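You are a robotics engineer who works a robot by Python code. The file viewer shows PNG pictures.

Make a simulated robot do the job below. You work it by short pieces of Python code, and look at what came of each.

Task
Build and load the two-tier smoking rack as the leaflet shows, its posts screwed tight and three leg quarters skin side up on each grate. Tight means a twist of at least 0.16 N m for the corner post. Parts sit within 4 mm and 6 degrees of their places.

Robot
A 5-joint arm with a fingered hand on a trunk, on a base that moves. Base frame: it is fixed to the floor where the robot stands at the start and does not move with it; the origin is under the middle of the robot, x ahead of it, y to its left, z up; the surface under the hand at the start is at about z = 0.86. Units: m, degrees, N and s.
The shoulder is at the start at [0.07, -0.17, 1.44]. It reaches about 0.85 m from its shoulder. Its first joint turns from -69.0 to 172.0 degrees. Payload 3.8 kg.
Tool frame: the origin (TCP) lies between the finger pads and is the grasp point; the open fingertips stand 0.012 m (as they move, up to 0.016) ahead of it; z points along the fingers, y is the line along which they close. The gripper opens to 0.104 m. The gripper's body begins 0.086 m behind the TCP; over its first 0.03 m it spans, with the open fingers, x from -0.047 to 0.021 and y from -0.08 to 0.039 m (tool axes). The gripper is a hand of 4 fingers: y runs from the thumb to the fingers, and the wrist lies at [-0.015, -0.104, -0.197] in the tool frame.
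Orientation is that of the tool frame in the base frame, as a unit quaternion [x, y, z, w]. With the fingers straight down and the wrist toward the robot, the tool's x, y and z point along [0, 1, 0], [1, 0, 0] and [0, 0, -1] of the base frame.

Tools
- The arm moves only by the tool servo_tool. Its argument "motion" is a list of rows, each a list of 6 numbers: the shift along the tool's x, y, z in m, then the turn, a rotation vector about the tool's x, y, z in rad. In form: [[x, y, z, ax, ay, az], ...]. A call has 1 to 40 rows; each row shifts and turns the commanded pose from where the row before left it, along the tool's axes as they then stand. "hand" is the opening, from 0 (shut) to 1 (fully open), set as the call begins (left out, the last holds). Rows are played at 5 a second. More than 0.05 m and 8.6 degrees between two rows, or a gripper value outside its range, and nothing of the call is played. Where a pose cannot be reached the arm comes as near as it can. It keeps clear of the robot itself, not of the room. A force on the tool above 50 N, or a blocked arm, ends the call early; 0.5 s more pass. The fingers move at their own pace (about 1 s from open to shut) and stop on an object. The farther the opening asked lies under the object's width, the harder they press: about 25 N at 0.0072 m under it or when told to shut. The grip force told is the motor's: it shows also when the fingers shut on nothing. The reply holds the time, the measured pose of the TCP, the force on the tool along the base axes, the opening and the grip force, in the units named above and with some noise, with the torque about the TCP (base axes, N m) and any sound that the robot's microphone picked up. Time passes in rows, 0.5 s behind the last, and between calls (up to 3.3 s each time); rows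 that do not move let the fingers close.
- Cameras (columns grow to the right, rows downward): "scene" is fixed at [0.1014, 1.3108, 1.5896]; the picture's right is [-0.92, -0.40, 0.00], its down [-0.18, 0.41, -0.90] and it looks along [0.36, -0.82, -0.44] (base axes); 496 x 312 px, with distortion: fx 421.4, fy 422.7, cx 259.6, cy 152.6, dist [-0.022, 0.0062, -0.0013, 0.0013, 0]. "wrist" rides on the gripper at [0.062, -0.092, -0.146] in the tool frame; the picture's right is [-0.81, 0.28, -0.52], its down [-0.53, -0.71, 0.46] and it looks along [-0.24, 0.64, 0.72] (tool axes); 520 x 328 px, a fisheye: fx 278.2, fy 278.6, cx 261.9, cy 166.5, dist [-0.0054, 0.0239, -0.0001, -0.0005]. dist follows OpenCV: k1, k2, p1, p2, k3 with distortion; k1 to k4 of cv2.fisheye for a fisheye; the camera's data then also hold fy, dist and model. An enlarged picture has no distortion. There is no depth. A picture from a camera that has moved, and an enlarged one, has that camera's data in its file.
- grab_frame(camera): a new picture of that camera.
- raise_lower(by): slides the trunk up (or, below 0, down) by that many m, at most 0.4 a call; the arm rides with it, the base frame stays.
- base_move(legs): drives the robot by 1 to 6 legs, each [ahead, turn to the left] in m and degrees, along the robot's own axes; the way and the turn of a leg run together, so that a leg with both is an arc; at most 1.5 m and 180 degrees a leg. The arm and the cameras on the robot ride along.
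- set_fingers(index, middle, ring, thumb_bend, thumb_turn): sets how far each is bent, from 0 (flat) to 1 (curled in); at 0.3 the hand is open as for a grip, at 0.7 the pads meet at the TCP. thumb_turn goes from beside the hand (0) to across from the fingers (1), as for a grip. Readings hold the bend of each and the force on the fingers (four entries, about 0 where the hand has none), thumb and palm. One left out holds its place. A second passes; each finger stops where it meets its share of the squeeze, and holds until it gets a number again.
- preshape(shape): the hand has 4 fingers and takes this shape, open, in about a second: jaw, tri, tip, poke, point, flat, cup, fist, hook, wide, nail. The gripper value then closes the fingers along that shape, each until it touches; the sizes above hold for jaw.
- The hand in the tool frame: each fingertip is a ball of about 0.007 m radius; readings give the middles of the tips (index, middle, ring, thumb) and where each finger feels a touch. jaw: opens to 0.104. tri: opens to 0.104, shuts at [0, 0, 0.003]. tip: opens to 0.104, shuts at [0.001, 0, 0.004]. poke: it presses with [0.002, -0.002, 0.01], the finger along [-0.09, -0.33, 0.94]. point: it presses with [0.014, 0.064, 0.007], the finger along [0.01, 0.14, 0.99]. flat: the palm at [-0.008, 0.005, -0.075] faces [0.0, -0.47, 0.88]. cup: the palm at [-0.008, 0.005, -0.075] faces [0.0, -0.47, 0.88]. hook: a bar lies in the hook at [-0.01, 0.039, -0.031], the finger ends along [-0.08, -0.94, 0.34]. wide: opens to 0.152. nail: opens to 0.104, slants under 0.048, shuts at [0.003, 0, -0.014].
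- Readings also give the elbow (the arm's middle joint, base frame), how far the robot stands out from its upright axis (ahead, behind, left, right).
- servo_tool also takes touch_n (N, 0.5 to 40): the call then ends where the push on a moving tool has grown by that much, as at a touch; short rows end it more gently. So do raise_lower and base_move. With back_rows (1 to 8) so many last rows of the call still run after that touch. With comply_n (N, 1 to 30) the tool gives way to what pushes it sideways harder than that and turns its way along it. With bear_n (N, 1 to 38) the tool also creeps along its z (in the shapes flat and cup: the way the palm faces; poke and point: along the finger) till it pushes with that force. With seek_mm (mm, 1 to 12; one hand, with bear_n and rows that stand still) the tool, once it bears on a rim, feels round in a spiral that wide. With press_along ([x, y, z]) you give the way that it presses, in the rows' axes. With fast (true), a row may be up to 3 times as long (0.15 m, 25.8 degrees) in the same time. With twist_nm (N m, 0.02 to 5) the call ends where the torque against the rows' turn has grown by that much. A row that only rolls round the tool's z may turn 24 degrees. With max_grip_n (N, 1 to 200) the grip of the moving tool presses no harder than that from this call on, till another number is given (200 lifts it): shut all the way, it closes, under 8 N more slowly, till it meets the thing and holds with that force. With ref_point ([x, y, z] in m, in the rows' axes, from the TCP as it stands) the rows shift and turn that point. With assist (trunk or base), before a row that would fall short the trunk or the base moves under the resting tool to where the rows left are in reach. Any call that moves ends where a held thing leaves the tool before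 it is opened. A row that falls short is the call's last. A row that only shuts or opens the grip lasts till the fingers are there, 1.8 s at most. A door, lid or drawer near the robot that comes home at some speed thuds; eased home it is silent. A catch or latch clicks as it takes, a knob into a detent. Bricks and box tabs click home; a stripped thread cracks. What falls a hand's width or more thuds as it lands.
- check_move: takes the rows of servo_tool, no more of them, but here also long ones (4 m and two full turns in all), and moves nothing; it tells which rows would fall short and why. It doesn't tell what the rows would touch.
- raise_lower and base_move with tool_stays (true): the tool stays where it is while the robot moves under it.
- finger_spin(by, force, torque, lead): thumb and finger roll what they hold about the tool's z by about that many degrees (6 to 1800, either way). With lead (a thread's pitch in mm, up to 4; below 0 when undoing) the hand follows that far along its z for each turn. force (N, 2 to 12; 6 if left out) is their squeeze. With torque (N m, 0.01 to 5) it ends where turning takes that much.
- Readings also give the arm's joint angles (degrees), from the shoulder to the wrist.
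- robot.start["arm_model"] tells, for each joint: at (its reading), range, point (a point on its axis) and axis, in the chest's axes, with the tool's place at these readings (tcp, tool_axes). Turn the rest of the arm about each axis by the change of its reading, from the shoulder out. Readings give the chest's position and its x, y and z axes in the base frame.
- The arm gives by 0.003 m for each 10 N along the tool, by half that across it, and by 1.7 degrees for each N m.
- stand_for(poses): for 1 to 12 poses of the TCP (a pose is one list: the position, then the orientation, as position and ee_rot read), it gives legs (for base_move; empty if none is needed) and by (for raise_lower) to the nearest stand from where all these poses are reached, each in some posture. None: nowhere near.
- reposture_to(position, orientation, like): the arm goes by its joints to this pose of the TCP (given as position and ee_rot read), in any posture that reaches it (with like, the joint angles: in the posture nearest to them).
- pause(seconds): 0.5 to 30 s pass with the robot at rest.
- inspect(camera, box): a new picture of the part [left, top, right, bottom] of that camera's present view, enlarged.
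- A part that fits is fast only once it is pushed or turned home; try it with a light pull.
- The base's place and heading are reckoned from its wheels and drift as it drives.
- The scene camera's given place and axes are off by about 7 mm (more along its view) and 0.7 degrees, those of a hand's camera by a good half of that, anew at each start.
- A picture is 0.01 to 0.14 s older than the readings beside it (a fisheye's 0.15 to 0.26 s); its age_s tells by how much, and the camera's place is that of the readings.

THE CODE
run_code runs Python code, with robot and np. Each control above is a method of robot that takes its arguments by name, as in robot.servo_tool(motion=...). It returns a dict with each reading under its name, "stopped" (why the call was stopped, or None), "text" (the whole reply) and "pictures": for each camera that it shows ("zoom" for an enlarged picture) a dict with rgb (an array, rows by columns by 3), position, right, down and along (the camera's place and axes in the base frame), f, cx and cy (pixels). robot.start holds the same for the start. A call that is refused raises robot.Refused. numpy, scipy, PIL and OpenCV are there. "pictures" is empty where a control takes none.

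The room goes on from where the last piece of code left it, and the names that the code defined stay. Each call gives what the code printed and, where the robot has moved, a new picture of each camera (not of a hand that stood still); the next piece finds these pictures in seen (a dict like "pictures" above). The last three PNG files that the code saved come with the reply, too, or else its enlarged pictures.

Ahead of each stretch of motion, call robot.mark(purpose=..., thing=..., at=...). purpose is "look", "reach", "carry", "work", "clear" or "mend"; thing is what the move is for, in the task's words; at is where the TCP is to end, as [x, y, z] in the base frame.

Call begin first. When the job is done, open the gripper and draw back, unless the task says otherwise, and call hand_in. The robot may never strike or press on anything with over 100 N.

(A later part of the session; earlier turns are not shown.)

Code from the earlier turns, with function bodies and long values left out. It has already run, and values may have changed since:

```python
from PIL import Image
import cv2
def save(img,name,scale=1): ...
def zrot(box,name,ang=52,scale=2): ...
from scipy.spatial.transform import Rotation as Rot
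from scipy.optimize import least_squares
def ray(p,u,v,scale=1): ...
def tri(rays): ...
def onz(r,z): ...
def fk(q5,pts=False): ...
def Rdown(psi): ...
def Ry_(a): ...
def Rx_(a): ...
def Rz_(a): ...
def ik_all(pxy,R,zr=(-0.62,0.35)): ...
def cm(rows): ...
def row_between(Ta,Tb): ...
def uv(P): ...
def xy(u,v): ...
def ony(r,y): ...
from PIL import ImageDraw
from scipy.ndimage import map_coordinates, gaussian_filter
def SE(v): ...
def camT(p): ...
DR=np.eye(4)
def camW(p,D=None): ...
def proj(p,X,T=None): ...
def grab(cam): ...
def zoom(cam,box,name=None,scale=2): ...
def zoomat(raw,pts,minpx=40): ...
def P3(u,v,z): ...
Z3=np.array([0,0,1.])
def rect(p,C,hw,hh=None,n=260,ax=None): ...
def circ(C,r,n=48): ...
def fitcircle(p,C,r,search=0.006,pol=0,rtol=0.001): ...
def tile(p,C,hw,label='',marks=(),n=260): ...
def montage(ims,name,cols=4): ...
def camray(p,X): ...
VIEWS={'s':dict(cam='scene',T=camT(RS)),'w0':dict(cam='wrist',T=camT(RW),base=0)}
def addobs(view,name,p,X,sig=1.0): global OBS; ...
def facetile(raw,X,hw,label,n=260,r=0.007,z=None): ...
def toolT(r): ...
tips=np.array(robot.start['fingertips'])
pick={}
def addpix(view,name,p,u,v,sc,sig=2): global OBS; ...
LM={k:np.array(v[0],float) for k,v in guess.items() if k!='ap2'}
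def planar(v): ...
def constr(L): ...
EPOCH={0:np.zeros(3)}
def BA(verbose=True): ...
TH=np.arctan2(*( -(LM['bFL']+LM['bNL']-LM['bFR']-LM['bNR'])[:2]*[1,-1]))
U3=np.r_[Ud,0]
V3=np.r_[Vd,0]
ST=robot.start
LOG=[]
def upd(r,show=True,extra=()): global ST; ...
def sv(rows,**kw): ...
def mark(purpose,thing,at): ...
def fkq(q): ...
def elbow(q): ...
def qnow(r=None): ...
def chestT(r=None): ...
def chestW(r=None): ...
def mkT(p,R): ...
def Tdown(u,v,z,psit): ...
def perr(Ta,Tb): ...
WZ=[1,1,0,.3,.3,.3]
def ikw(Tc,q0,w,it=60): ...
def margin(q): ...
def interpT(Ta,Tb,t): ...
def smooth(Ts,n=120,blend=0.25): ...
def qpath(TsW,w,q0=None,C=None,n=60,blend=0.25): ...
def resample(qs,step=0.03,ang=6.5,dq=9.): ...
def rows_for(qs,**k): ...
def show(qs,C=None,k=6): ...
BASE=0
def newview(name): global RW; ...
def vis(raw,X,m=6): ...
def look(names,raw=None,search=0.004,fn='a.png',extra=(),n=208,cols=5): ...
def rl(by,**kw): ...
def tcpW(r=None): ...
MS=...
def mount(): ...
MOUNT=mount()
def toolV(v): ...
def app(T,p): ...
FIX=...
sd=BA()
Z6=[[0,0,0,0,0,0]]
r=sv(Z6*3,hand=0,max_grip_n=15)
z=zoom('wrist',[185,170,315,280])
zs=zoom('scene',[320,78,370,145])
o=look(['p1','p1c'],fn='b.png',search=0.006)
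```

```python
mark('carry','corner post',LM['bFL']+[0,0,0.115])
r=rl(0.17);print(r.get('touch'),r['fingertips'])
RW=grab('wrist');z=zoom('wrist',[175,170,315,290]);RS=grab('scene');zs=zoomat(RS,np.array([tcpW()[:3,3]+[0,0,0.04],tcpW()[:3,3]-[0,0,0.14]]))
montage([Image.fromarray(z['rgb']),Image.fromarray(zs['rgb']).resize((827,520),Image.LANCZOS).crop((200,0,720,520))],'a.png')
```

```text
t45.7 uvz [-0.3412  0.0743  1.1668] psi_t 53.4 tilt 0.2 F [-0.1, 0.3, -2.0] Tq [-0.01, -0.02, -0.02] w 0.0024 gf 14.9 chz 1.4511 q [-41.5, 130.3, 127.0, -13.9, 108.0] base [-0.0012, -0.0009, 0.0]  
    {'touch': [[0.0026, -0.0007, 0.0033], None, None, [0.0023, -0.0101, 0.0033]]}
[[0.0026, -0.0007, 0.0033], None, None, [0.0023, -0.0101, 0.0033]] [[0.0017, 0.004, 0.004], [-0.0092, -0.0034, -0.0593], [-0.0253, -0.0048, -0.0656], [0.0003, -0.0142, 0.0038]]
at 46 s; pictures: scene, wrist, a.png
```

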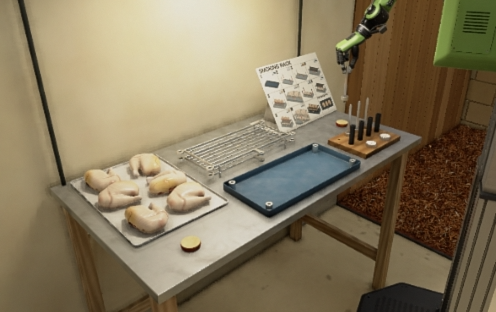

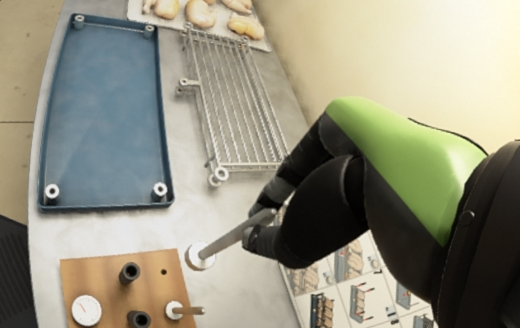

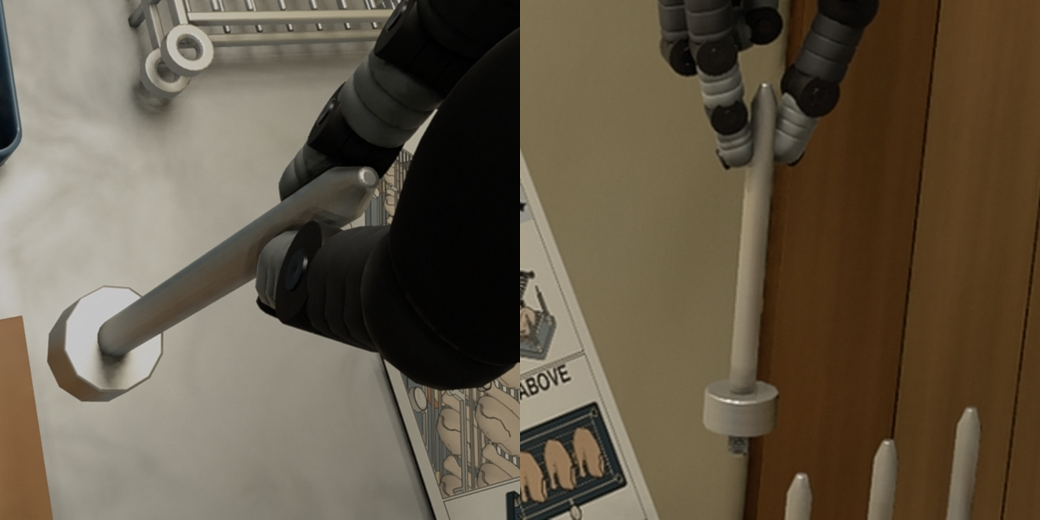

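```python
def rodplane(raw,A,B,r,search=0.008,label='',ext=(0.03,0.035)):
    """edges of a rod between A (top) and B (bottom); returns corrected A,B in the facing plane and a picture"""
    T=camW(raw);ax=(B-A)/np.linalg.norm(B-A);M=(A+B)/2;L=np.linalg.norm(B-A)
    ex=np.cross(M-T[:3,3],-ax);ex/=np.linalg.norm(ex);hw=0.024;res=0.00016
    A2=A-ax*ext[0];B2=B+ax*ext[1];M2=(A2+B2)/2;L2_=np.linalg.norm(B2-A2)
    z=zoomat(raw,np.array([P+s*hw*ex for P in(A2,B2) for s in(-1,1)]))
    n=int(2*hw/res);img=rect(z,M2,hw,L2_/2,n=n,ax=(ex,ax));m=img.shape[0];res=2*hw/n
    g=gaussian_filter(np.sqrt(img.astype(float)),(2,1.2,0));gx=np.linalg.norm(np.gradient(g,axis=1),axis=2)
    ys=np.linspace(ext[0]/res,(ext[0]+L)/res,60);t=np.linspace(0,1,60);c=(n-1)/2
    def score(a,b,rr):
        x=c+(np.asarray(a)[...,None]*(1-t)+np.asarray(b)[...,None]*t)/res;Y=ys+0*x
        return (np.sqrt(map_coordinates(gx,[Y,x-rr/res],order=1))+np.sqrt(map_coordinates(gx,[Y,x+rr/res],order=1))).mean(-1)
    s=np.arange(-search,search,0.0002);a,b=np.meshgrid(s,s);best=(-1,)
    for rr in r+np.arange(-3,4)*0.00015:
        sc=score(a,b,rr);i=np.unravel_index(sc.argmax(),sc.shape)
        if sc[i]>best[0]: best=(sc[i],a[i],b[i],rr)
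    _,a,b,rr=best
    im=Image.fromarray(img);d=ImageDraw.Draw(im)
    for y,tt in zip(ys[::2],t[::2]):
        for s in(-1,1): d.point([c+(a*(1-tt)+b*tt+s*rr)/res,y],fill=(255,0,0))
    for k in np.arange(0,L2_,0.005): d.line([0,k/res,8 if round(k/0.005)%2==0 else 4,k/res],fill=(0,255,0))
    d.text((12,4),label+' r%.1f top z%.3f'%(rr*1e3,A2[2]),fill=(255,255,0))
    A3=A+a*ex;B3=B+b*ex;nrm=np.cross(A3-T[:3,3],B3-T[:3,3]);nrm/=np.linalg.norm(nrm)
    return (nrm,nrm@T[:3,3]),im.resize((int(im.width*.6),int(im.height*.6)),Image.LANCZOS)
def rodaxis(A,B,r=0.0048,search=0.008,fn='a.png',raws=None,**k):
    raws=raws or (RW,RS)
    out=[rodplane(raw,A,B,r,search,raw['cam'],**k) for raw in raws]
    N=np.array([o[0][0] for o in out]);d=np.array([o[0][1] for o in out])
    f=lambda z: np.r_[np.linalg.solve(N[:,:2],d-N[:,2]*z),z]
    if fn: montage([o[1] for o in out],fn)
    a,b=f(A[2]),f(B[2]);print('axis top',uv(a),'bottom',uv(b),'lean(u,v) deg',np.degrees((uv(a)-uv(b))/(a[2]-b[2])).round(2),'cond %.1f'%np.linalg.cond(N[:,:2]))
    return f
def toolC(): 
    """tool pose in world from the wrist picture's camera pose"""
    return DR@camT(RW)@np.linalg.inv(MOUNT)
MS.append(np.linalg.inv(toolT(ST))@camT(RW))
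TT=toolC();f=rodaxis(app(TT,[0.002,-0.005,0.018]),app(TT,[0.002,-0.003,0.085]),ext=(0.045,0.045))
for z in (TT[2,3]-0.004,TT[2,3]-0.12): print(app(np.linalg.inv(TT),f(z)))
```

```text
axis top [-0.345   0.0704] bottom [-0.3463  0.0701] lean(u,v) deg [1.18 0.27] cond 1.3
[ 0.0021 -0.0023  0.004 ]
[ 0.0012 -0.0042  0.12  ]
at 46 s; pictures: a.png
```

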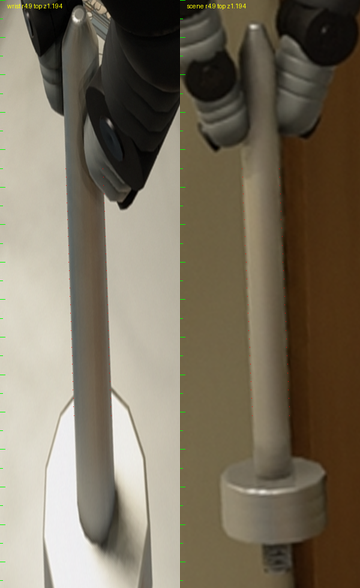

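```python
def baseW(r=None):
    r=r or ST;C=chestW(r);return np.array([C[0,3],C[1,3],np.arctan2(C[1,0],C[0,0])])
def arc(b,a,th):
    th=np.radians(th);dx,dy=(a,0) if abs(th)<1e-9 else (a*np.sin(th)/th,a*(1-np.cos(th))/th)
    c,s=np.cos(b[2]),np.sin(b[2]);return np.array([b[0]+c*dx-s*dy,b[1]+s*dx+c*dy,b[2]+th])
def inbase(b,P): c,s=np.cos(b[2]),np.sin(b[2]);d=np.array(P[:2])-b[:2];return np.array([c*d[0]+s*d[1],-s*d[0]+c*d[1]])
def fmtb(b): return 'uv %s head_t %.1f'%(uv(b[:2]),np.degrees(b[2]-TH))
def solve_arc(P,cxy,b=None):
    b=baseW() if b is None else b;p=inbase(b,P);th0=np.degrees(np.arctan2(p[1],p[0])-np.arctan2(cxy[1],cxy[0]))
    s=least_squares(lambda x:inbase(arc(b,*x),P)-cxy,[0,th0],x_scale=[0.01,1]);return s.x,arc(b,*s.x),np.linalg.norm(s.fun)
OCT=np.array([(0.26,0.14),(0.1,0.31),(-0.12,0.31),(-0.275,0.16),(-0.275,-0.16),(-0.12,-0.31),(0.1,-0.31),(0.26,-0.14)],np.float32)
COL=np.array([(-0.03,0.12),(-0.24,0.12),(-0.24,-0.12),(-0.03,-0.12)])
LEGS=[(-0.6,v) for v in np.arange(-0.085,0.5,0.05)]+[(0.58,v) for v in np.arange(-0.085,0.5,0.05)]
def baseclear(b):
    d=min(-cv2.pointPolygonTest(OCT,tuple(map(float,inbase(b,xy(*l)))),True)-0.035 for l in LEGS)
    c,s=np.cos(b[2]),np.sin(b[2]);P=np.array([uv(b[:2]+[c*x-s*y,s*x+c*y]) for x,y in COL])
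    dc=min(np.hypot(max(0,-0.145-p[1]),max(0,abs(p[0]+0.01)-0.655)) for p in P)
    return d,dc
def legsclear(legs,b=None):
    b=baseW() if b is None else b;m=[]
    for a,th in legs:
        m+=[baseclear(arc(b,a*t,th*t)) for t in np.linspace(0,1,12)];b=arc(b,a,th)
    return np.min(m,0),b
print(fmtb(baseW()))
for cxy in ((0.40,-0.37),(0.43,-0.40),(0.45,-0.42)):
    leg,b,e=solve_arc(LM['bFL'],cxy);print(cxy,leg,fmtb(b),e,legsclear([leg])[0])
    print([(psi,round(ik_all(cxy,Rdown(psi),zr=(-0.5,-0.2))[0][0],3)) for psi in range(-20,61,10) if ik_all(cxy,Rdown(psi),zr=(-0.5,-0.2))])
```

```text
uv [-0.2868 -0.4295] head_t 23.4
(0.4, -0.37) [ 0.1854 60.262 ] uv [-0.1445 -0.3242] head_t 83.6 6.572793475674127e-11 [0.0952 0.0633]
[(-20, -0.396), (-10, -0.389), (0, -0.391), (10, -0.395), (20, -0.396), (30, -0.394), (40, -0.39), (50, -0.383), (60, -0.374)]
(0.43, -0.4) [ 0.1404 61.2356] uv [-0.1785 -0.3508] head_t 84.6 6.433956653355384e-12 [0.0956 0.0892]
[(-20, -0.401), (-10, -0.388), (0, -0.385), (10, -0.384), (20, -0.381), (30, -0.375), (40, -0.367), (50, -0.356), (60, -0.344)]
(0.45, -0.42) [ 0.1103 61.8508] uv [-0.2015 -0.3682] head_t 85.2 8.863597227769389e-13 [0.0978 0.1061]
[(-20, -0.4), (-10, -0.384), (0, -0.378), (10, -0.373), (20, -0.367), (30, -0.358), (40, -0.347), (50, -0.332), (60, -0.316)]
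at 46 s; pictures: none, as the robot has not moved
```

```python
def bm(legs,**kw):
    global BASE
    r=robot.base_move(legs=[[float(a),float(t)] for a,t in legs],**kw);BASE+=1;EPOCH[BASE]=EPOCH[BASE-1].copy();upd(r);print(fmtb(baseW()));return r
leg,b,e=solve_arc(LM['bFL'],(0.40,-0.37))
r=bm([leg]);print(r.get('touch'))
newview('w3')
```

```text
t48.9 uvz [ 0.2547 -0.0123  1.1671] psi_t 111.7 tilt 0.2 F [0.6, 0.5, -0.9] Tq [0.05, -0.01, 0.01] w 0.001 gf 14.8 chz 1.4528 q [-41.5, 130.6, 127.1, -14.0, 108.3] base [0.1553, 0.0837, 58.1]  
    {'touch': [[0.0029, 0.0019, 0.0042], None, None, [0.0032, -0.0085, 0.0032]]}
uv [-0.1446 -0.3228] head_t 81.8
[[0.0029, 0.0019, 0.0042], None, None, [0.0032, -0.0085, 0.0032]]
at 49 s; pictures: scene, wrist
```

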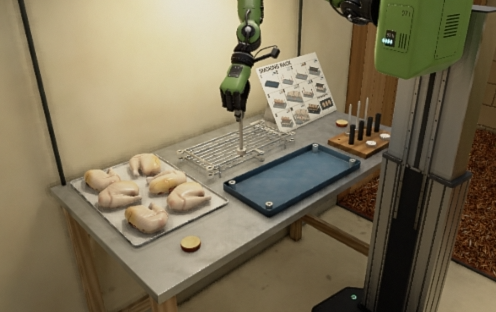

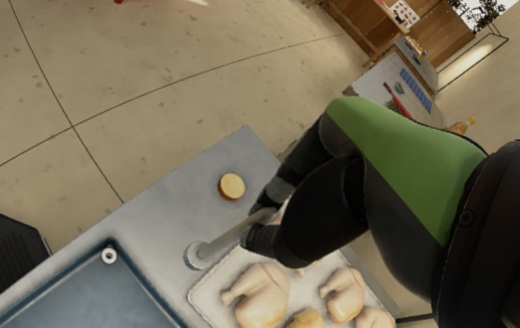

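```python
print(ST['fingertips'],ST['finger forces'],ST['bend'])
RS=grab('scene');TT=toolC();MS.append(np.linalg.inv(toolT(ST))@camT(RW))
f=rodaxis(app(TT,[0.002,-0.005,0.018]),app(TT,[0.002,-0.003,0.085]),ext=(0.045,0.045))
for z in (TT[2,3]-0.004,TT[2,3]-0.12): print(app(np.linalg.inv(TT),f(z)))
o=look(['bNL','ap1'],search=0.02,fn='b.png',n=300)
z=zoom('wrist',[215,175,305,275],'c.png',1.3)
```

```text
[[0.0017, 0.004, 0.004], [-0.0088, -0.002, -0.0587], [-0.0253, -0.0048, -0.0656], [0.001, -0.0145, 0.0034]] [13.7, 0.0, 0.0, 0.0, 13.2, 0.1] [0.69, 1.0, 1.0, 0.66, 1.0]
axis top [ 0.2548 -0.0139] bottom [ 0.2537 -0.013 ] lean(u,v) deg [ 0.92 -0.75] cond 1.7
[0.0015 0.0012 0.004 ]
[ 0.0009 -0.0007  0.12  ]
bNL d(u,v) mm [-8.7  4.8] r 10.9 sc 1.24
ap1 d(u,v) mm [-19.9  20.2] r 25.4 sc 0.95
at 49 s; pictures: a.png, b.png, c.png
```

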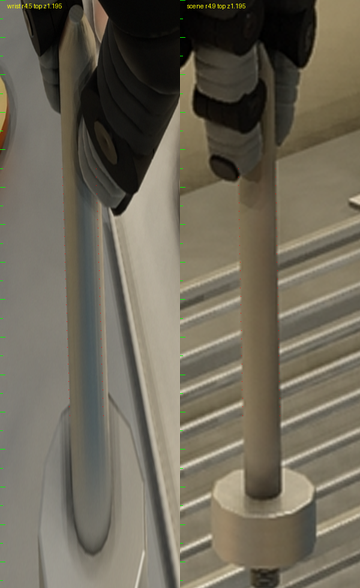

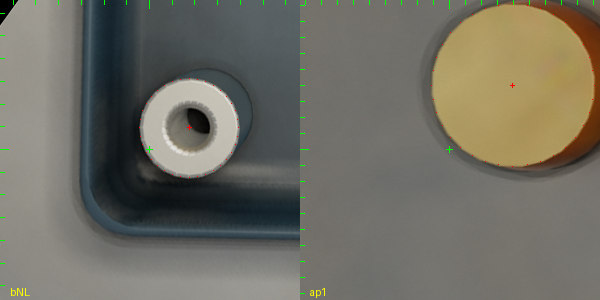

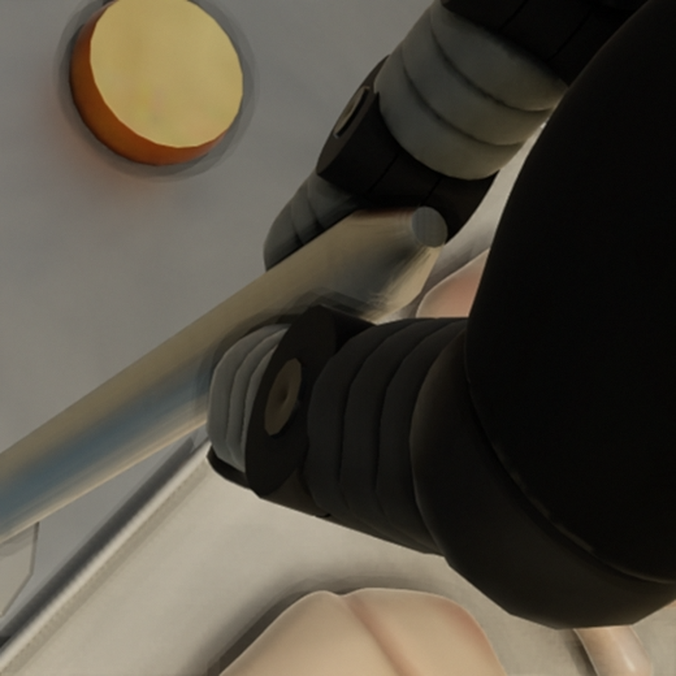

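```python
def relocate(o,keys=None,sig_th=0.012):
    """planar correction so that the seen landmarks fall on the known ones"""
    global DR
    keys=keys or [k for k in o if isinstance(o[k],tuple)]
    A=np.array([o[k][1][:2] for k in keys]);B=np.array([LM[k][:2] for k in keys]);c=A.mean(0)
    f=lambda x:np.r_[(((A-c)@Rz_(x[2])[:2,:2].T+c+x[:2]-B)/0.0006).ravel(),x[2]/sig_th]
    s=least_squares(f,np.zeros(3),x_scale=1e-3);x=s.x
    M=planar(np.r_[c+x[:2]-Rz_(x[2])[:2,:2]@c,x[2]]);DR=M@DR
    EPOCH[BASE]=np.r_[DR[:2,3],np.arctan2(DR[1,0],DR[0,0])]
    print('reloc shift mm',np.round(x[:2]*1e3,1),'deg %.2f'%np.degrees(x[2]),'res mm',np.round(s.fun[:-1]*0.6,1))
for k in ('bNL','ap1'): addobs('w3',k,*o[k])
relocate(o,['bNL'])
def Tfor(P,off,psi_c):
    """tool pose, fingers down, whose point off (tool frame) is over P"""
    R=Rdown(psi_c+np.degrees(baseW()[2]));return mkT(np.array(P)-R@np.array(off),R)
def goq(qs,**kw):
    k={a:kw.pop(a) for a in('step','ang','dq') if a in kw}
    return sv(rows_for(qs,**k)+kw.pop('tail',[]),**kw)
qs=qpath([Tfor(LM['bFL'],[0.0012,-0.003,0],22)],WZ);show(qs,k=3)
r=goq(qs,step=0.025);print(r.get('touch'))
newview('w4');RS=grab('scene');MS.append(np.linalg.inv(toolT(ST))@camT(RW))
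o=look(['bNL','bFL','ap1'],search=0.008,fn='b.png')
```

```text
reloc shift mm [-0.9  9.9] deg 0.00 res mm [0. 0.]
  uvz [ 0.2645 -0.0168  1.1679] psi_t 112 tilt 0 [-42. 131. 127. -14. 108.]
  uvz [0.2402 0.0349 1.1084] psi_t 108 tilt 0 [-48. 117. 121. -14.  97.]
  uvz [0.2151 0.0883 1.0655] psi_t 104 tilt 0 [-51. 106. 113.  -9.  89.]
t50.9 uvz [0.2147 0.0877 1.064 ] psi_t 104.0 tilt 0.1 F [0.6, 0.1, -0.9] Tq [0.01, -0.03, -0.04] w 0.0013 gf 14.8 chz 1.4522 q [-51.2, 106.1, 113.0, -9.3, 88.6] base [0.1553, 0.0837, 58.1]  
    {'touch': [[0.0027, 0.0009, 0.0041], None, None, [0.0031, -0.0088, 0.0037]], "joints allow a turn about the tool's z of": [10.0, -10.0]}
[[0.0027, 0.0009, 0.0041], None, None, [0.0031, -0.0088, 0.0037]]
bNL d(u,v) mm [0.2 1. ] r 10.9 sc 1.17
bFL d(u,v) mm [-3.8 -0.1] r 10.9 sc 0.97
ap1 d(u,v) mm [ 0.  -5.9] r 25.1 sc 0.04
at 51 s; pictures: scene, wrist, b.png
```

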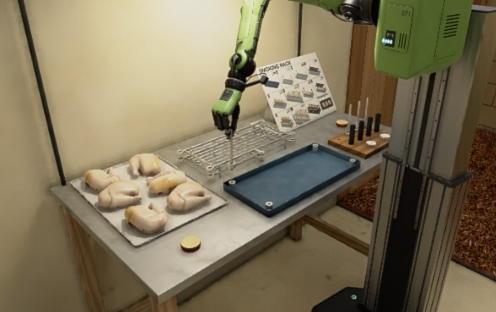

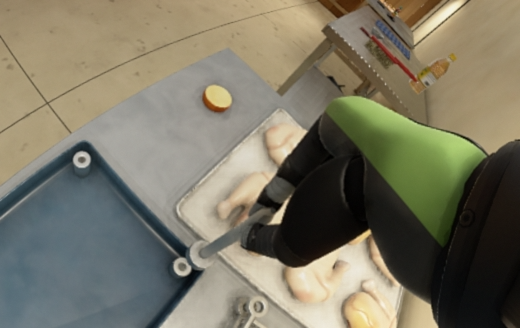

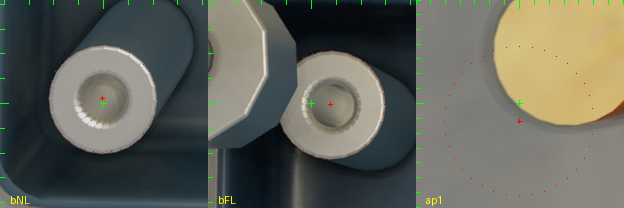

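```python
for k in ('bNL','bFL'): addobs('w4',k,*o[k])
def rebase():
    global DR
    DR=planar(EPOCH[BASE])
LM['ap1']=LM['ap1']+0.0*U3
relocate(o,['bNL','bFL'])
o2=look(['gNL'],search=0.006,fn=None)
z=zoomat(RW,circ(LM['ap1'],0.06));Cn,rn,sc=fitcircle(z,LM['ap1'],0.025,search=0.025,pol=1);print(uv(Cn),rn,sc);addobs('w4','ap1',z,Cn);addobs('w4','gNL',*o2['gNL'])
sd=BA();rebase();print(EPOCH[BASE],np.r_[uv(LM['ap1']),LM['ap1'][2]],np.r_[uv(LM['bFL']),LM['bFL'][2]])
TT=toolC();f=rodaxis(app(TT,[0.002,-0.002,0.018]),app(TT,[0.002,-0.002,0.085]),ext=(0.045,0.095))
for z in (TT[2,3]-0.004,TT[2,3]-0.125): print(app(np.linalg.inv(TT),f(z)),'off boss mm',1e3*(uv(f(z))-uv(LM['bFL'])))
```

```text
reloc shift mm [0.3 1.8] deg 1.13 res mm [ 0.6  0.1 -0.6 -0.1]
gNL d(u,v) mm [-1.1 -1.5] r 12.9 sc 0.63
[ 0.4682 -0.0559] 0.02503860350906684 0.9624544126939902
cost 24.071583110587447 wrist [-0.0004 -0.0026  0.0017 -0.0036  0.0035 -0.0087] +- [0.0007 0.0007 0.0009 0.0018 0.002  0.002 ] 
scene [-0.0014 -0.0017 -0.0043  0.0026 -0.0027 -0.0011] +- [0.004  0.0021 0.004  0.0012 0.0023 0.0015]
big []
[ 0.0058 -0.0019  0.0231] [ 0.4787 -0.0604  0.8768] [0.2123 0.0872 0.895 ]
axis top [0.2139 0.0846] bottom [0.2135 0.0854] lean(u,v) deg [ 0.38 -0.72] cond 1.4
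[ 0.0032 -0.0038  0.004 ] off boss mm [ 1.7532 -2.7942]
[ 0.0019 -0.005   0.125 ] off boss mm [ 0.9462 -1.2695]
at 51 s; pictures: a.png
```

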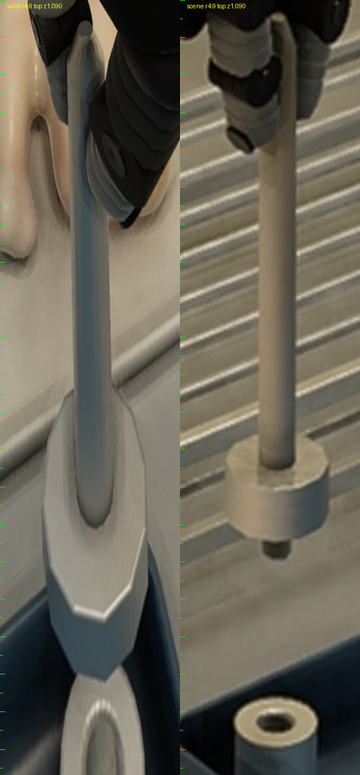

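```python
def nudge(du,dv,dpsi=0,w=WZ,dz=0,**kw):
    T=chestW()@fkq(qnow());T=mkT(T[:3,3]+du*U3+dv*V3+dz*Z3,Rz_(np.radians(dpsi))@T[:3,:3])
    return goq(qpath([T],w,n=8),**kw)
r=nudge(-0.0012,0.0019)
r=rl(-0.055,touch_n=3);print(r['text'])
RW=grab('wrist');RS=grab('scene');TT=toolC();MS.append(np.linalg.inv(toolT(ST))@camT(RW))
f=rodaxis(app(TT,[0.002,-0.002,0.018]),app(TT,[0.002,-0.002,0.085]),ext=(0.045,0.07))
for z in (TT[2,3]-0.004,TT[2,3]-0.125): print(z,app(np.linalg.inv(TT),f(z)),'off boss mm',1e3*(uv(f(z))-uv(LM['bFL'])))
```

```text
t51.4 uvz [0.2175 0.0894 1.0629] psi_t 105.3 tilt 0.0 F [1.0, -0.4, -2.3] Tq [-0.02, -0.01, 0.03] w 0.0013 gf 15.2 chz 1.4522 q [-51.2, 106.0, 112.7, -9.0, 88.4] base [0.1553, 0.0837, 58.1]  
    {'touch': [[0.003, 0.0006, 0.0038], None, None, [0.0033, -0.0096, 0.0028]], "joints allow a turn about the tool's z of": [10.0, -10.0]}
t54.8 uvz [0.218  0.0901 1.0194] psi_t 105.3 tilt 0.1 F [0.4, -0.4, 1.2] Tq [-0.01, 0.02, 0.0] w 0.0014 gf 15.2 chz 1.4089 q [-51.2, 105.9, 112.7, -9.0, 88.4] base [0.1553, 0.0837, 58.1] STOP: the force on the tool changed by as much as was asked; the commanded pose is now the measured one
    {'touch': [[0.0023, 0.0013, 0.0042], None, None, [0.0015, -0.0071, 0.003]]}
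clock: 54.8
position: [0.6774, 0.2436, 1.0194]
ee_rot: [0.082, 0.997, 0.0, -0.001]
force: [0.4, -0.4, 1.2]
wrist_torque: [-0.01, 0.02, 0.0]
width: 0.0014
grasp_force: 15.2
shape: tip
bend: [0.69, 1.0, 1.0, 0.66, 1.0]
finger forces: [14.7, 0.1, 0.1, 0.1, 14.0, 0.0]
fingertips: [[0.0018, 0.0053, 0.0055], [-0.0088, -0.002, -0.0587], [-0.0253, -0.0048, -0.0656], [-0.0006, -0.0131, 0.0034]]
touch: [[0.0023, 0.0013, 0.0042], -, -, [0.0015, -0.0071, 0.003]]
joint angles: [-51.2, 105.9, 0.0, 112.7, 0.0, -9.0, 88.4]
elbow: [0.6609, -0.0314, 1.4454]
trunk travel left (down, up): [-0.861, 0.079]
robot x, y, heading: [0.1553, 0.0837, 58.1]
stands out: [0.455, 0.272, 0.309, 0.569]
chest position: [0.1557, 0.0895, 1.4089]
chest axes: [[0.5241, 0.8517, -0.0004], [-0.8517, 0.5241, 0.0009], [0.001, -0.0001, 1.0]]
stopped: the force on the tool changed by as much as was asked; the commanded pose is now the measured one
axis top [0.2134 0.0872] bottom [0.2104 0.0881] lean(u,v) deg [ 2.56 -0.72] cond 1.4
1.0164370179850426 [ 0.0031 -0.0026  0.004 ] off boss mm [ 1.7243 -0.1153]
0.8954370179850426 [ 0.0029 -0.0083  0.125 ] off boss mm [-3.691  1.395]
at 55 s; pictures: scene, wrist, a.png
```

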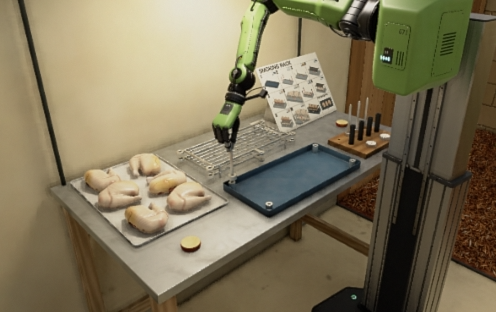

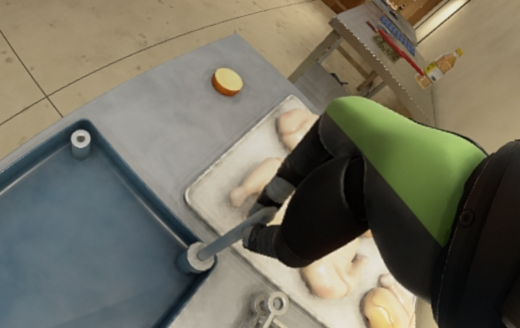

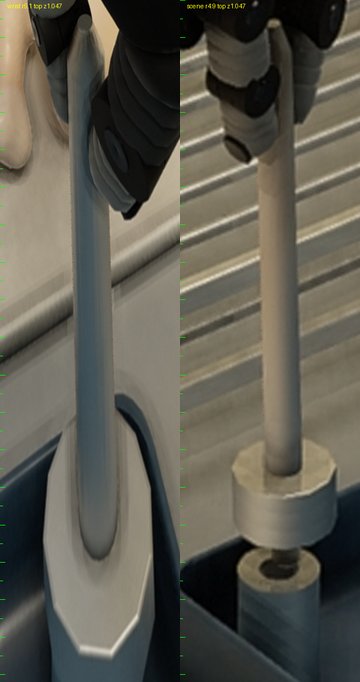

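```python
def measure_post(boss,ext=(0.045,0.07),fn='a.png',r=0.0048):
    global RW,RS
    RW=grab('wrist');RS=grab('scene');TT=toolC();MS.append(np.linalg.inv(toolT(ST))@camT(RW))
    f=rodaxis(app(TT,[0.002,-0.002,0.018]),app(TT,[0.002,-0.002,0.085]),ext=ext,fn=fn,r=r)
    print('TCP off boss mm',np.round(1e3*(uv(TT[:2,3])-uv(boss)),1),'z %.4f'%TT[2,3])
    for z in (TT[2,3]-0.004,TT[2,3]-0.125): print('  tool',app(np.linalg.inv(TT),f(z)),'off boss mm',np.round(1e3*(uv(f(z))-uv(boss)),1))
    return f
mark('mend','corner post',LM['bFL']+[0,0,0.123])
r=rl(0.004)
f=measure_post(LM['bFL'])
```

```text
t55.4 uvz [0.2171 0.0901 1.0237] psi_t 105.3 tilt 0.0 F [0.7, -0.8, -1.4] Tq [0.01, -0.01, -0.01] w 0.0014 gf 14.7 chz 1.4133 q [-51.3, 105.8, 112.6, -9.0, 88.3] base [0.1553, 0.0837, 58.1]  
    {'touch': [[0.0034, 0.0012, 0.0034], None, None, [0.0017, -0.0082, 0.0038]]}
axis top [0.214  0.0865] bottom [0.2126 0.088 ] lean(u,v) deg [ 1.2  -1.23] cond 1.5
TCP off boss mm [5.2 1.3] z 1.0232
  tool [ 0.003  -0.0025  0.004 ] off boss mm [ 2. -1.]
  tool [ 0.0012 -0.0057  0.125 ] off boss mm [-0.6  1.6]
at 55 s; pictures: scene, wrist, a.png
```

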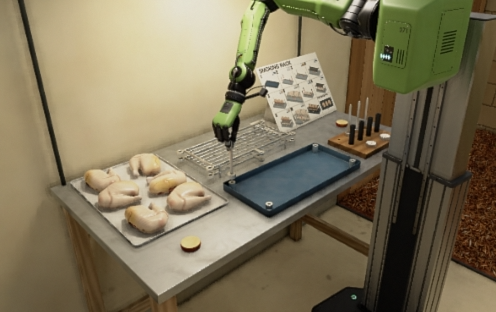

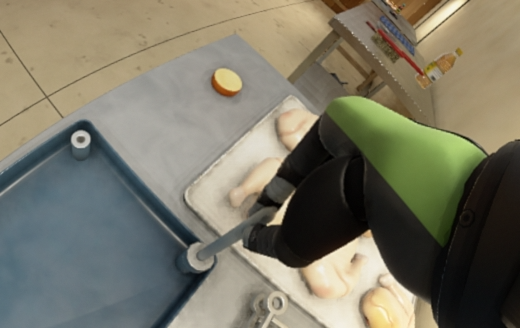

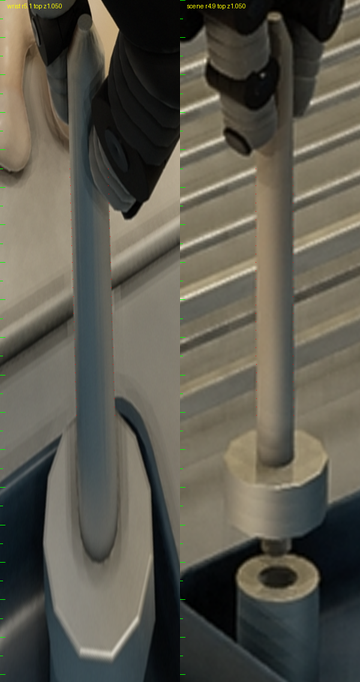

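```python
def collar(boss,h,guess=None,fn='a.png'):
    C=boss+[0,0,h] if guess is None else np.r_[guess[:2],boss[2]+h]
    z=zoomat(RW,circ(C,0.028));Cn,rn,sc=fitcircle(z,C,0.0132,search=0.004,rtol=0.0004)
    print('collar off boss mm',np.round(1e3*(uv(Cn)-uv(boss)),1),'r %.1f'%(rn*1e3))
    C0=boss+[0,0,h];im=tile(z,C0,0.022,'collar',[(Cn,rn)],n=400)
    im2,_=facetile(RS,boss+[0,0,0.01],0.03,'scene',n=400,r=0)
    montage([im,im2],fn);return Cn
Cn=collar(LM['bFL'],0.0307)
```

```text
collar off boss mm [-3.   0.1] r 13.5
at 55 s; pictures: a.png
```

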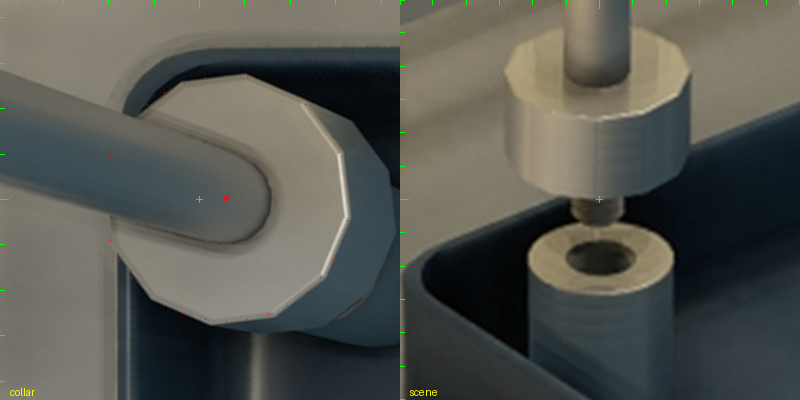

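```python
newview('w5')
o=look(['bNL','gNL','ap1'],search=0.005,fn='b.png')
z=zoomat(RS,circ(LM['bNL'],0.02));print(1e3*(uv(fitcircle(z,LM['bNL'],0.011,pol=1)[0])-uv(LM['bNL'])))
z=zoomat(RS,circ(LM['bFL'],0.02));print(1e3*(uv(fitcircle(z,LM['bFL'],0.011,pol=1)[0])-uv(LM['bFL'])))
print(camW(RW)[:3,3]-LM['bFL'],uv(camW(RW)[:2,3])-uv(LM['bFL']))
z=zoom('wrist',[165,225,235,295],'c.png',1.2)
```

```text
bNL d(u,v) mm [ 0.1 -0.8] r 11.0 sc 1.20
gNL d(u,v) mm [0.1 0. ] r 13.1 sc 0.58
ap1 d(u,v) mm [ 0.4 -0.8] r 25.9 sc 0.77
[0.0396 0.1487]
[-0.239   0.3173]
[-0.0724 -0.0756  0.2744] [-0.0982 -0.0365]
at 55 s; pictures: b.png, c.png
```

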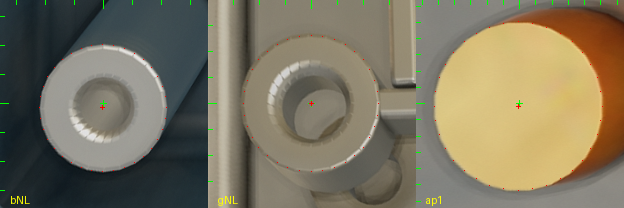

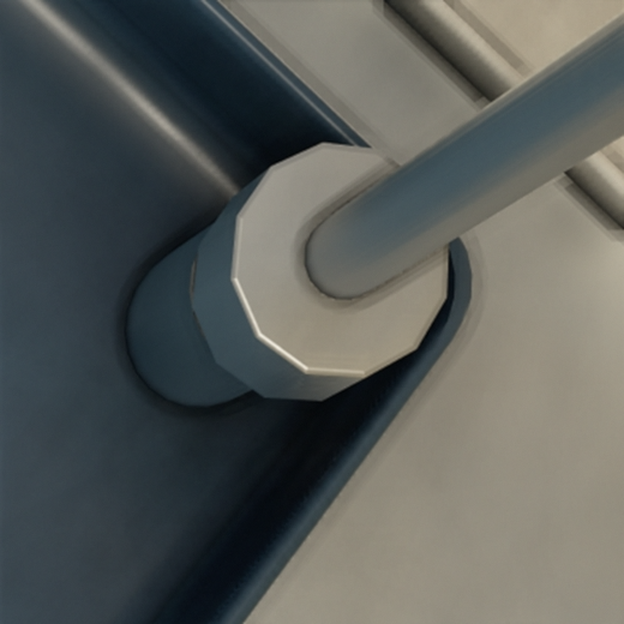

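```python
r=robot.grab_frame(camera='wrist');print(r['text'],r['taken'],r['pictures']['wrist']['age_s'])
r=upd(robot.pause(seconds=0.5))
f=measure_post(LM['bFL'],fn='b.png');Cn=collar(LM['bFL'],0.0307)
```

```text
taken  0.198
t55.9 uvz [0.2173 0.0902 1.0235] psi_t 105.3 tilt 0.0 F [-0.7, -0.5, -1.3] Tq [0.02, 0.0, 0.02] w 0.0014 gf 14.8 chz 1.4131 q [-51.3, 105.8, 112.6, -9.0, 88.3] base [0.1553, 0.0837, 58.1]  
    {'mean force': [-0.36, 0.28, -1.34], 'touch': [[0.0038, 0.0013, 0.0038], None, None, [0.0022, -0.0077, 0.0024]]}
axis top [0.2137 0.0867] bottom [0.2109 0.0893] lean(u,v) deg [ 2.36 -2.16] cond 1.5
TCP off boss mm [5.3 1.4] z 1.0231
  tool [ 0.0031 -0.0026  0.004 ] off boss mm [ 2. -1.]
  tool [ 0.     -0.0086  0.125 ] off boss mm [-3.   3.6]
collar off boss mm [-2.2  2.3] r 13.5
at 56 s; pictures: scene, wrist, b.png, a.png
```

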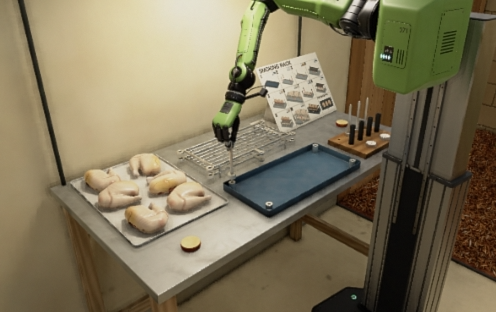

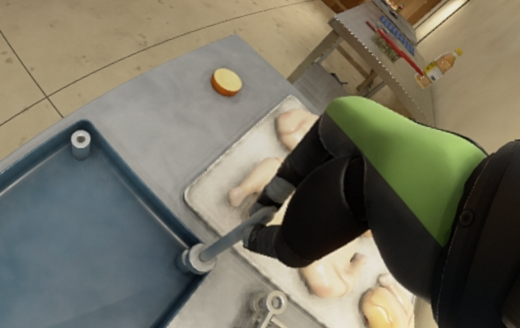

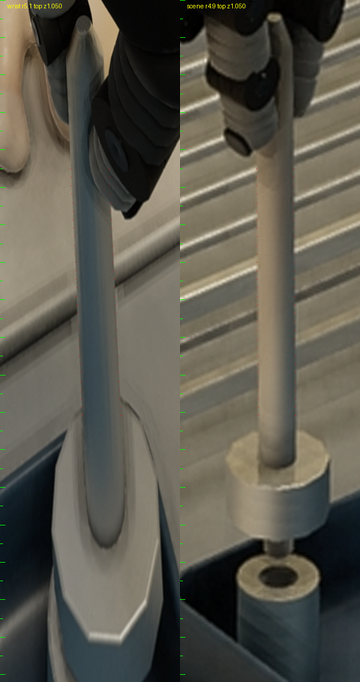

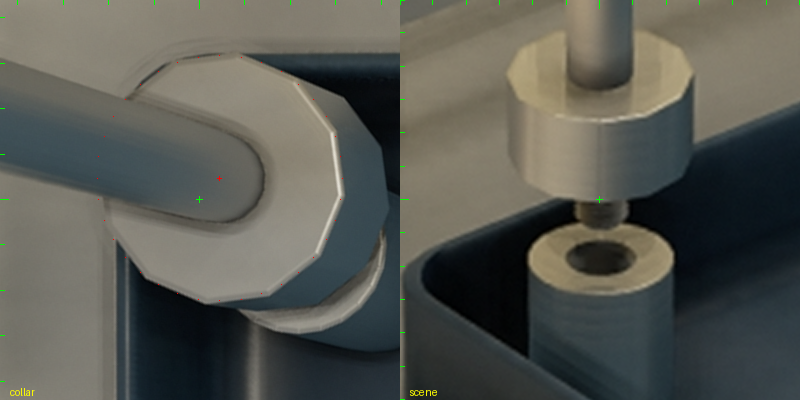

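```python
r=nudge(0.003,-0.0035,tail=Z6*2)
f=measure_post(LM['bFL'],fn=None);Cn=collar(LM['bFL'],0.029)
```

```text
t56.7 uvz [0.2202 0.0855 1.0278] psi_t 105.3 tilt 0.0 F [-1.0, 0.2, -2.8] Tq [-0.01, -0.01, 0.01] w 0.0024 gf 15.1 chz 1.4138 q [-51.1, 106.8, 113.3, -9.7, 89.2] base [0.1553, 0.0837, 58.1]  
    {'mean force': [-0.2, 0.21, -0.98], 'touch': [[0.0026, 0.0009, 0.0041], None, None, [0.0032, -0.009, 0.0031]], "joints allow a turn about the tool's z of": [10.0, 0.0]}
axis top [0.2157 0.0829] bottom [0.2124 0.0851] lean(u,v) deg [ 2.78 -1.83] cond 1.5
TCP off boss mm [ 7.3 -2. ] z 1.0272
  tool [ 0.0034 -0.0024  0.004 ] off boss mm [ 4.1 -4.7]
  tool [ 0.0011 -0.009   0.125 ] off boss mm [-1.8 -0.9]
collar off boss mm [ 1.4 -1. ] r 13.9
at 57 s; pictures: scene, wrist, a.png
```

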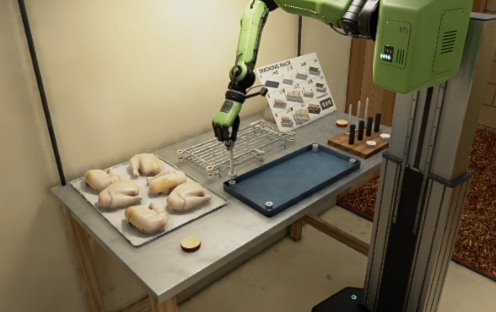

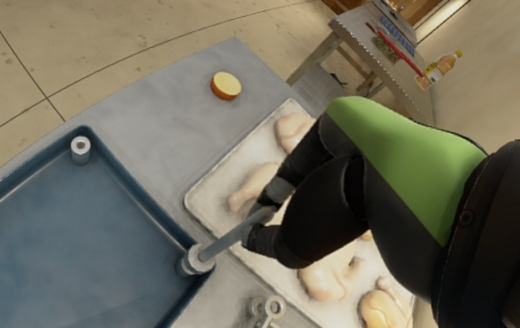

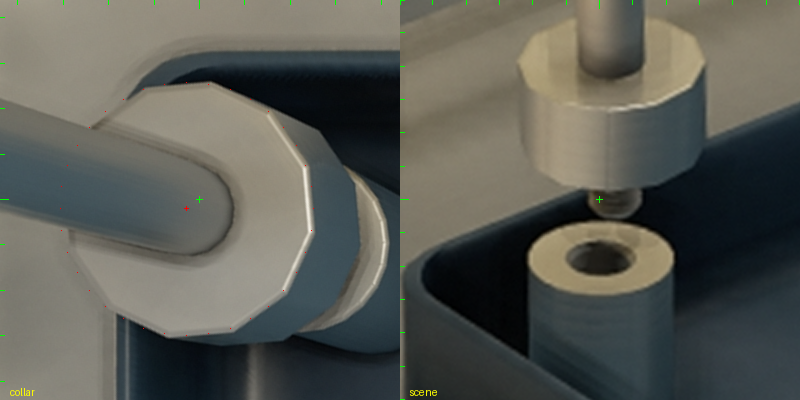

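```python
import io,contextlib
def quiet(fn,*a,**k):
    with contextlib.redirect_stdout(io.StringIO()): return fn(*a,**k)
for i in range(5):
    r=upd(robot.pause(seconds=0.6),show=False)
    f=quiet(measure_post,LM['bFL'],fn=None);TT=toolC()
    print(r['clock'],np.round(1e3*(uv(f(TT[2,3]-0.004))-uv(LM['bFL'])),1),np.round(1e3*(uv(f(TT[2,3]-0.125))-uv(LM['bFL'])),1),r['fingertips'][0],r['fingertips'][3],np.round(1e3*(uv(TT[:2,3])-uv(LM['bFL'])),1))
Cn=collar(LM['bFL'],0.033)
```

```text
Traceback (most recent call last):
  File "code41", line 7, in <module>
    f=quiet(measure_post,LM['bFL'],fn=None);TT=toolC()
TypeError: quiet() got multiple values for argument 'fn'
at 57 s; pictures: scene, wrist
```

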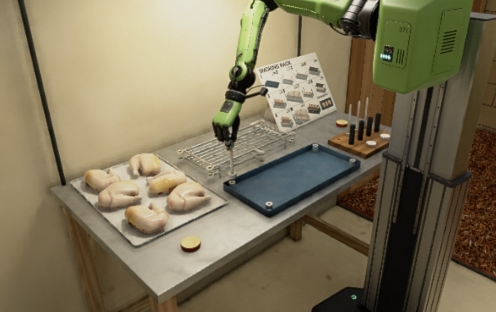

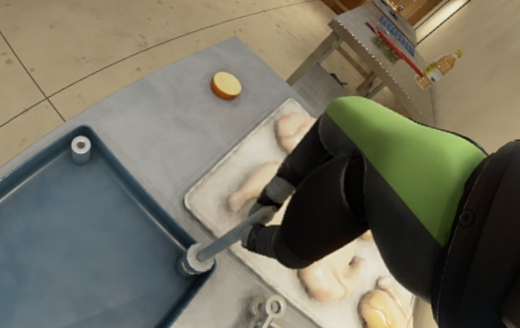

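```python
def quiet(_f,*a,**k):
    with contextlib.redirect_stdout(io.StringIO()): return _f(*a,**k)
for i in range(4):
    r=upd(robot.pause(seconds=0.55),show=False)
    f=quiet(measure_post,LM['bFL'],fn=None);TT=toolC()
    print(r['clock'],np.round(1e3*(uv(f(TT[2,3]-0.004))-uv(LM['bFL'])),1),np.round(1e3*(uv(f(TT[2,3]-0.125))-uv(LM['bFL'])),1),r['fingertips'][0],r['fingertips'][3],np.round(1e3*(uv(TT[:2,3])-uv(LM['bFL'])),1))
Cn=collar(LM['bFL'],0.033)
```

```text
57.9 [ 3.9 -4.7] [-1.9 -1.6] [0.0025, 0.004, 0.003] [0.001, -0.0129, 0.0035] [ 7.  -2.1]
58.5 [ 3.8 -4.7] [-1.8 -1.2] [0.0025, 0.004, 0.003] [0.001, -0.0129, 0.0035] [ 7.  -2.1]
59.1 [ 3.8 -4.7] [-1.6 -1.5] [0.0025, 0.004, 0.003] [0.001, -0.0129, 0.0035] [ 7.  -2.1]
59.7 [ 3.8 -4.7] [-1.6 -1.5] [0.0025, 0.004, 0.003] [0.001, -0.0129, 0.0035] [ 7.  -2.1]
collar off boss mm [-1.2 -2.3] r 13.7
at 60 s; pictures: scene, wrist, a.png
```

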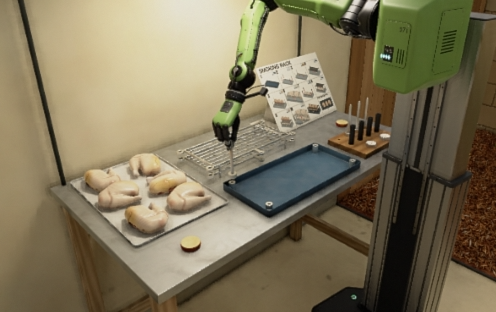

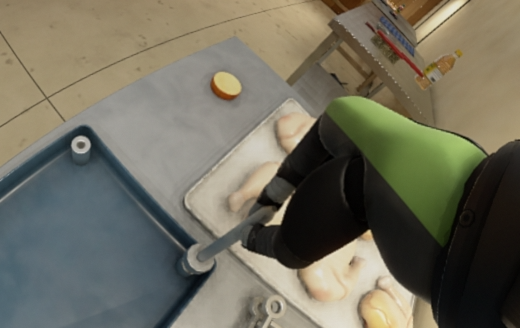

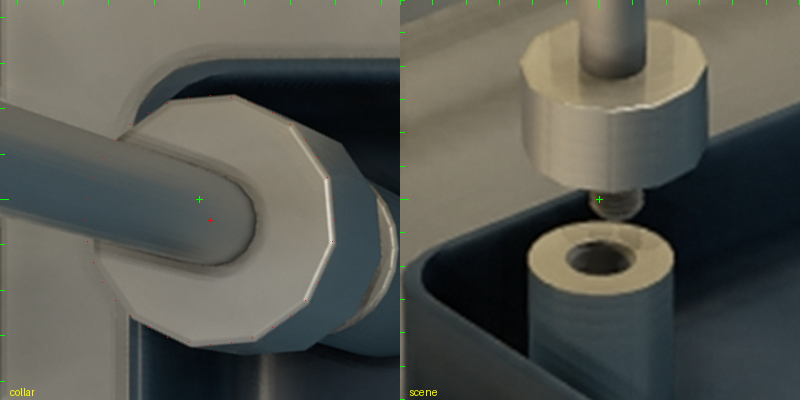

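```python
r=nudge(0.0017,0.0015,step=0.0012,tail=Z6*3)
f=measure_post(LM['bFL'],fn=None);Cn=collar(LM['bFL'],0.033)
```

```text
t61.2 uvz [0.222  0.0878 1.0276] psi_t 105.3 tilt 0.0 F [0.4, 0.1, -1.7] Tq [0.0, 0.04, 0.0] w 0.0017 gf 14.9 chz 1.4138 q [-51.0, 107.0, 113.2, -9.5, 89.5] base [0.1553, 0.0837, 58.1]  
    {'mean force': [0.06, 0.0, -1.75], 'touch': [[0.0015, -0.0002, 0.0032], None, None, [0.0025, -0.0086, 0.0033]], "joints allow a turn about the tool's z of": [10.0, 0.0]}
axis top [0.2167 0.0841] bottom [0.2147 0.086 ] lean(u,v) deg [ 1.71 -1.61] cond 1.5
TCP off boss mm [ 8.8 -1.3] z 1.0291
  tool [ 0.0032 -0.0033  0.004 ] off boss mm [ 4.8 -3.5]
  tool [ 0.0008 -0.0077  0.125 ] off boss mm [ 1.2 -0.1]
collar off boss mm [ 2.4 -0.4] r 13.8
at 61 s; pictures: scene, wrist, a.png
```

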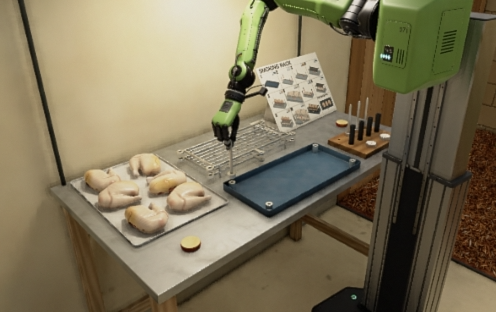

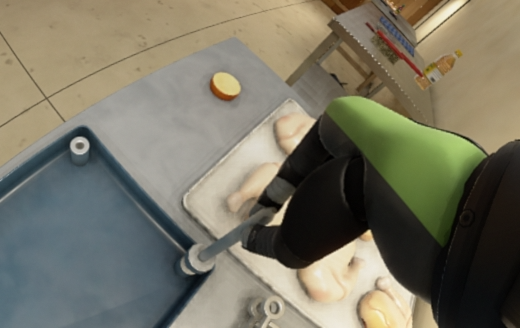

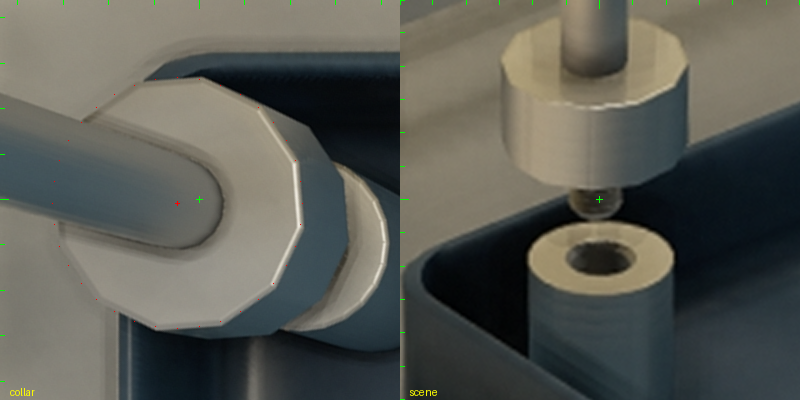

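```python
mark('carry','corner post',LM['bFL']+[0,0,0.12])
r=rl(-0.02,touch_n=2.5);r=upd(robot.pause(seconds=0.5))
f=measure_post(LM['bFL'],fn=None);Cn=collar(LM['bFL'],toolC()[2,3]-1.0272+0.033)
```

```text
t63.0 uvz [0.2248 0.0895 1.013 ] psi_t 105.2 tilt 0.0 F [5.8, 3.4, -0.5] Tq [0.03, 0.08, 0.03] w 0.0019 gf 15.0 chz 1.3992 q [-50.9, 107.0, 112.6, -9.0, 89.5] base [0.1554, 0.0838, 58.1] STOP: the force on the tool changed by as much as was asked; the commanded pose is now the measured one
    {'touch': [[0.0033, -0.0056, 0.0013], None, None, None]}
t63.5 uvz [0.2247 0.0908 1.0131] psi_t 105.1 tilt 0.1 F [6.1, 4.2, -1.6] Tq [0.06, 0.03, 0.03] w 0.0011 gf 15.3 chz 1.3983 q [-50.9, 106.9, 112.6, -9.0, 89.4] base [0.1554, 0.0838, 58.1]  
    {'mean force': [5.59, 3.7, -2.01], 'touch': [[0.003, -0.0051, 0.0024], None, None, None]}
axis top [0.2136 0.0858] bottom [0.2137 0.0859] lean(u,v) deg [-0.13 -0.06] cond 1.4
TCP off boss mm [12.1  2. ] z 1.0138
  tool [ 0.0062 -0.0095  0.004 ] off boss mm [ 1.3 -1.4]
  tool [ 0.0062 -0.0095  0.125 ] off boss mm [ 1.5 -1.3]
collar off boss mm [ 1. -2.] r 13.7
at 64 s; pictures: scene, wrist, a.png
```

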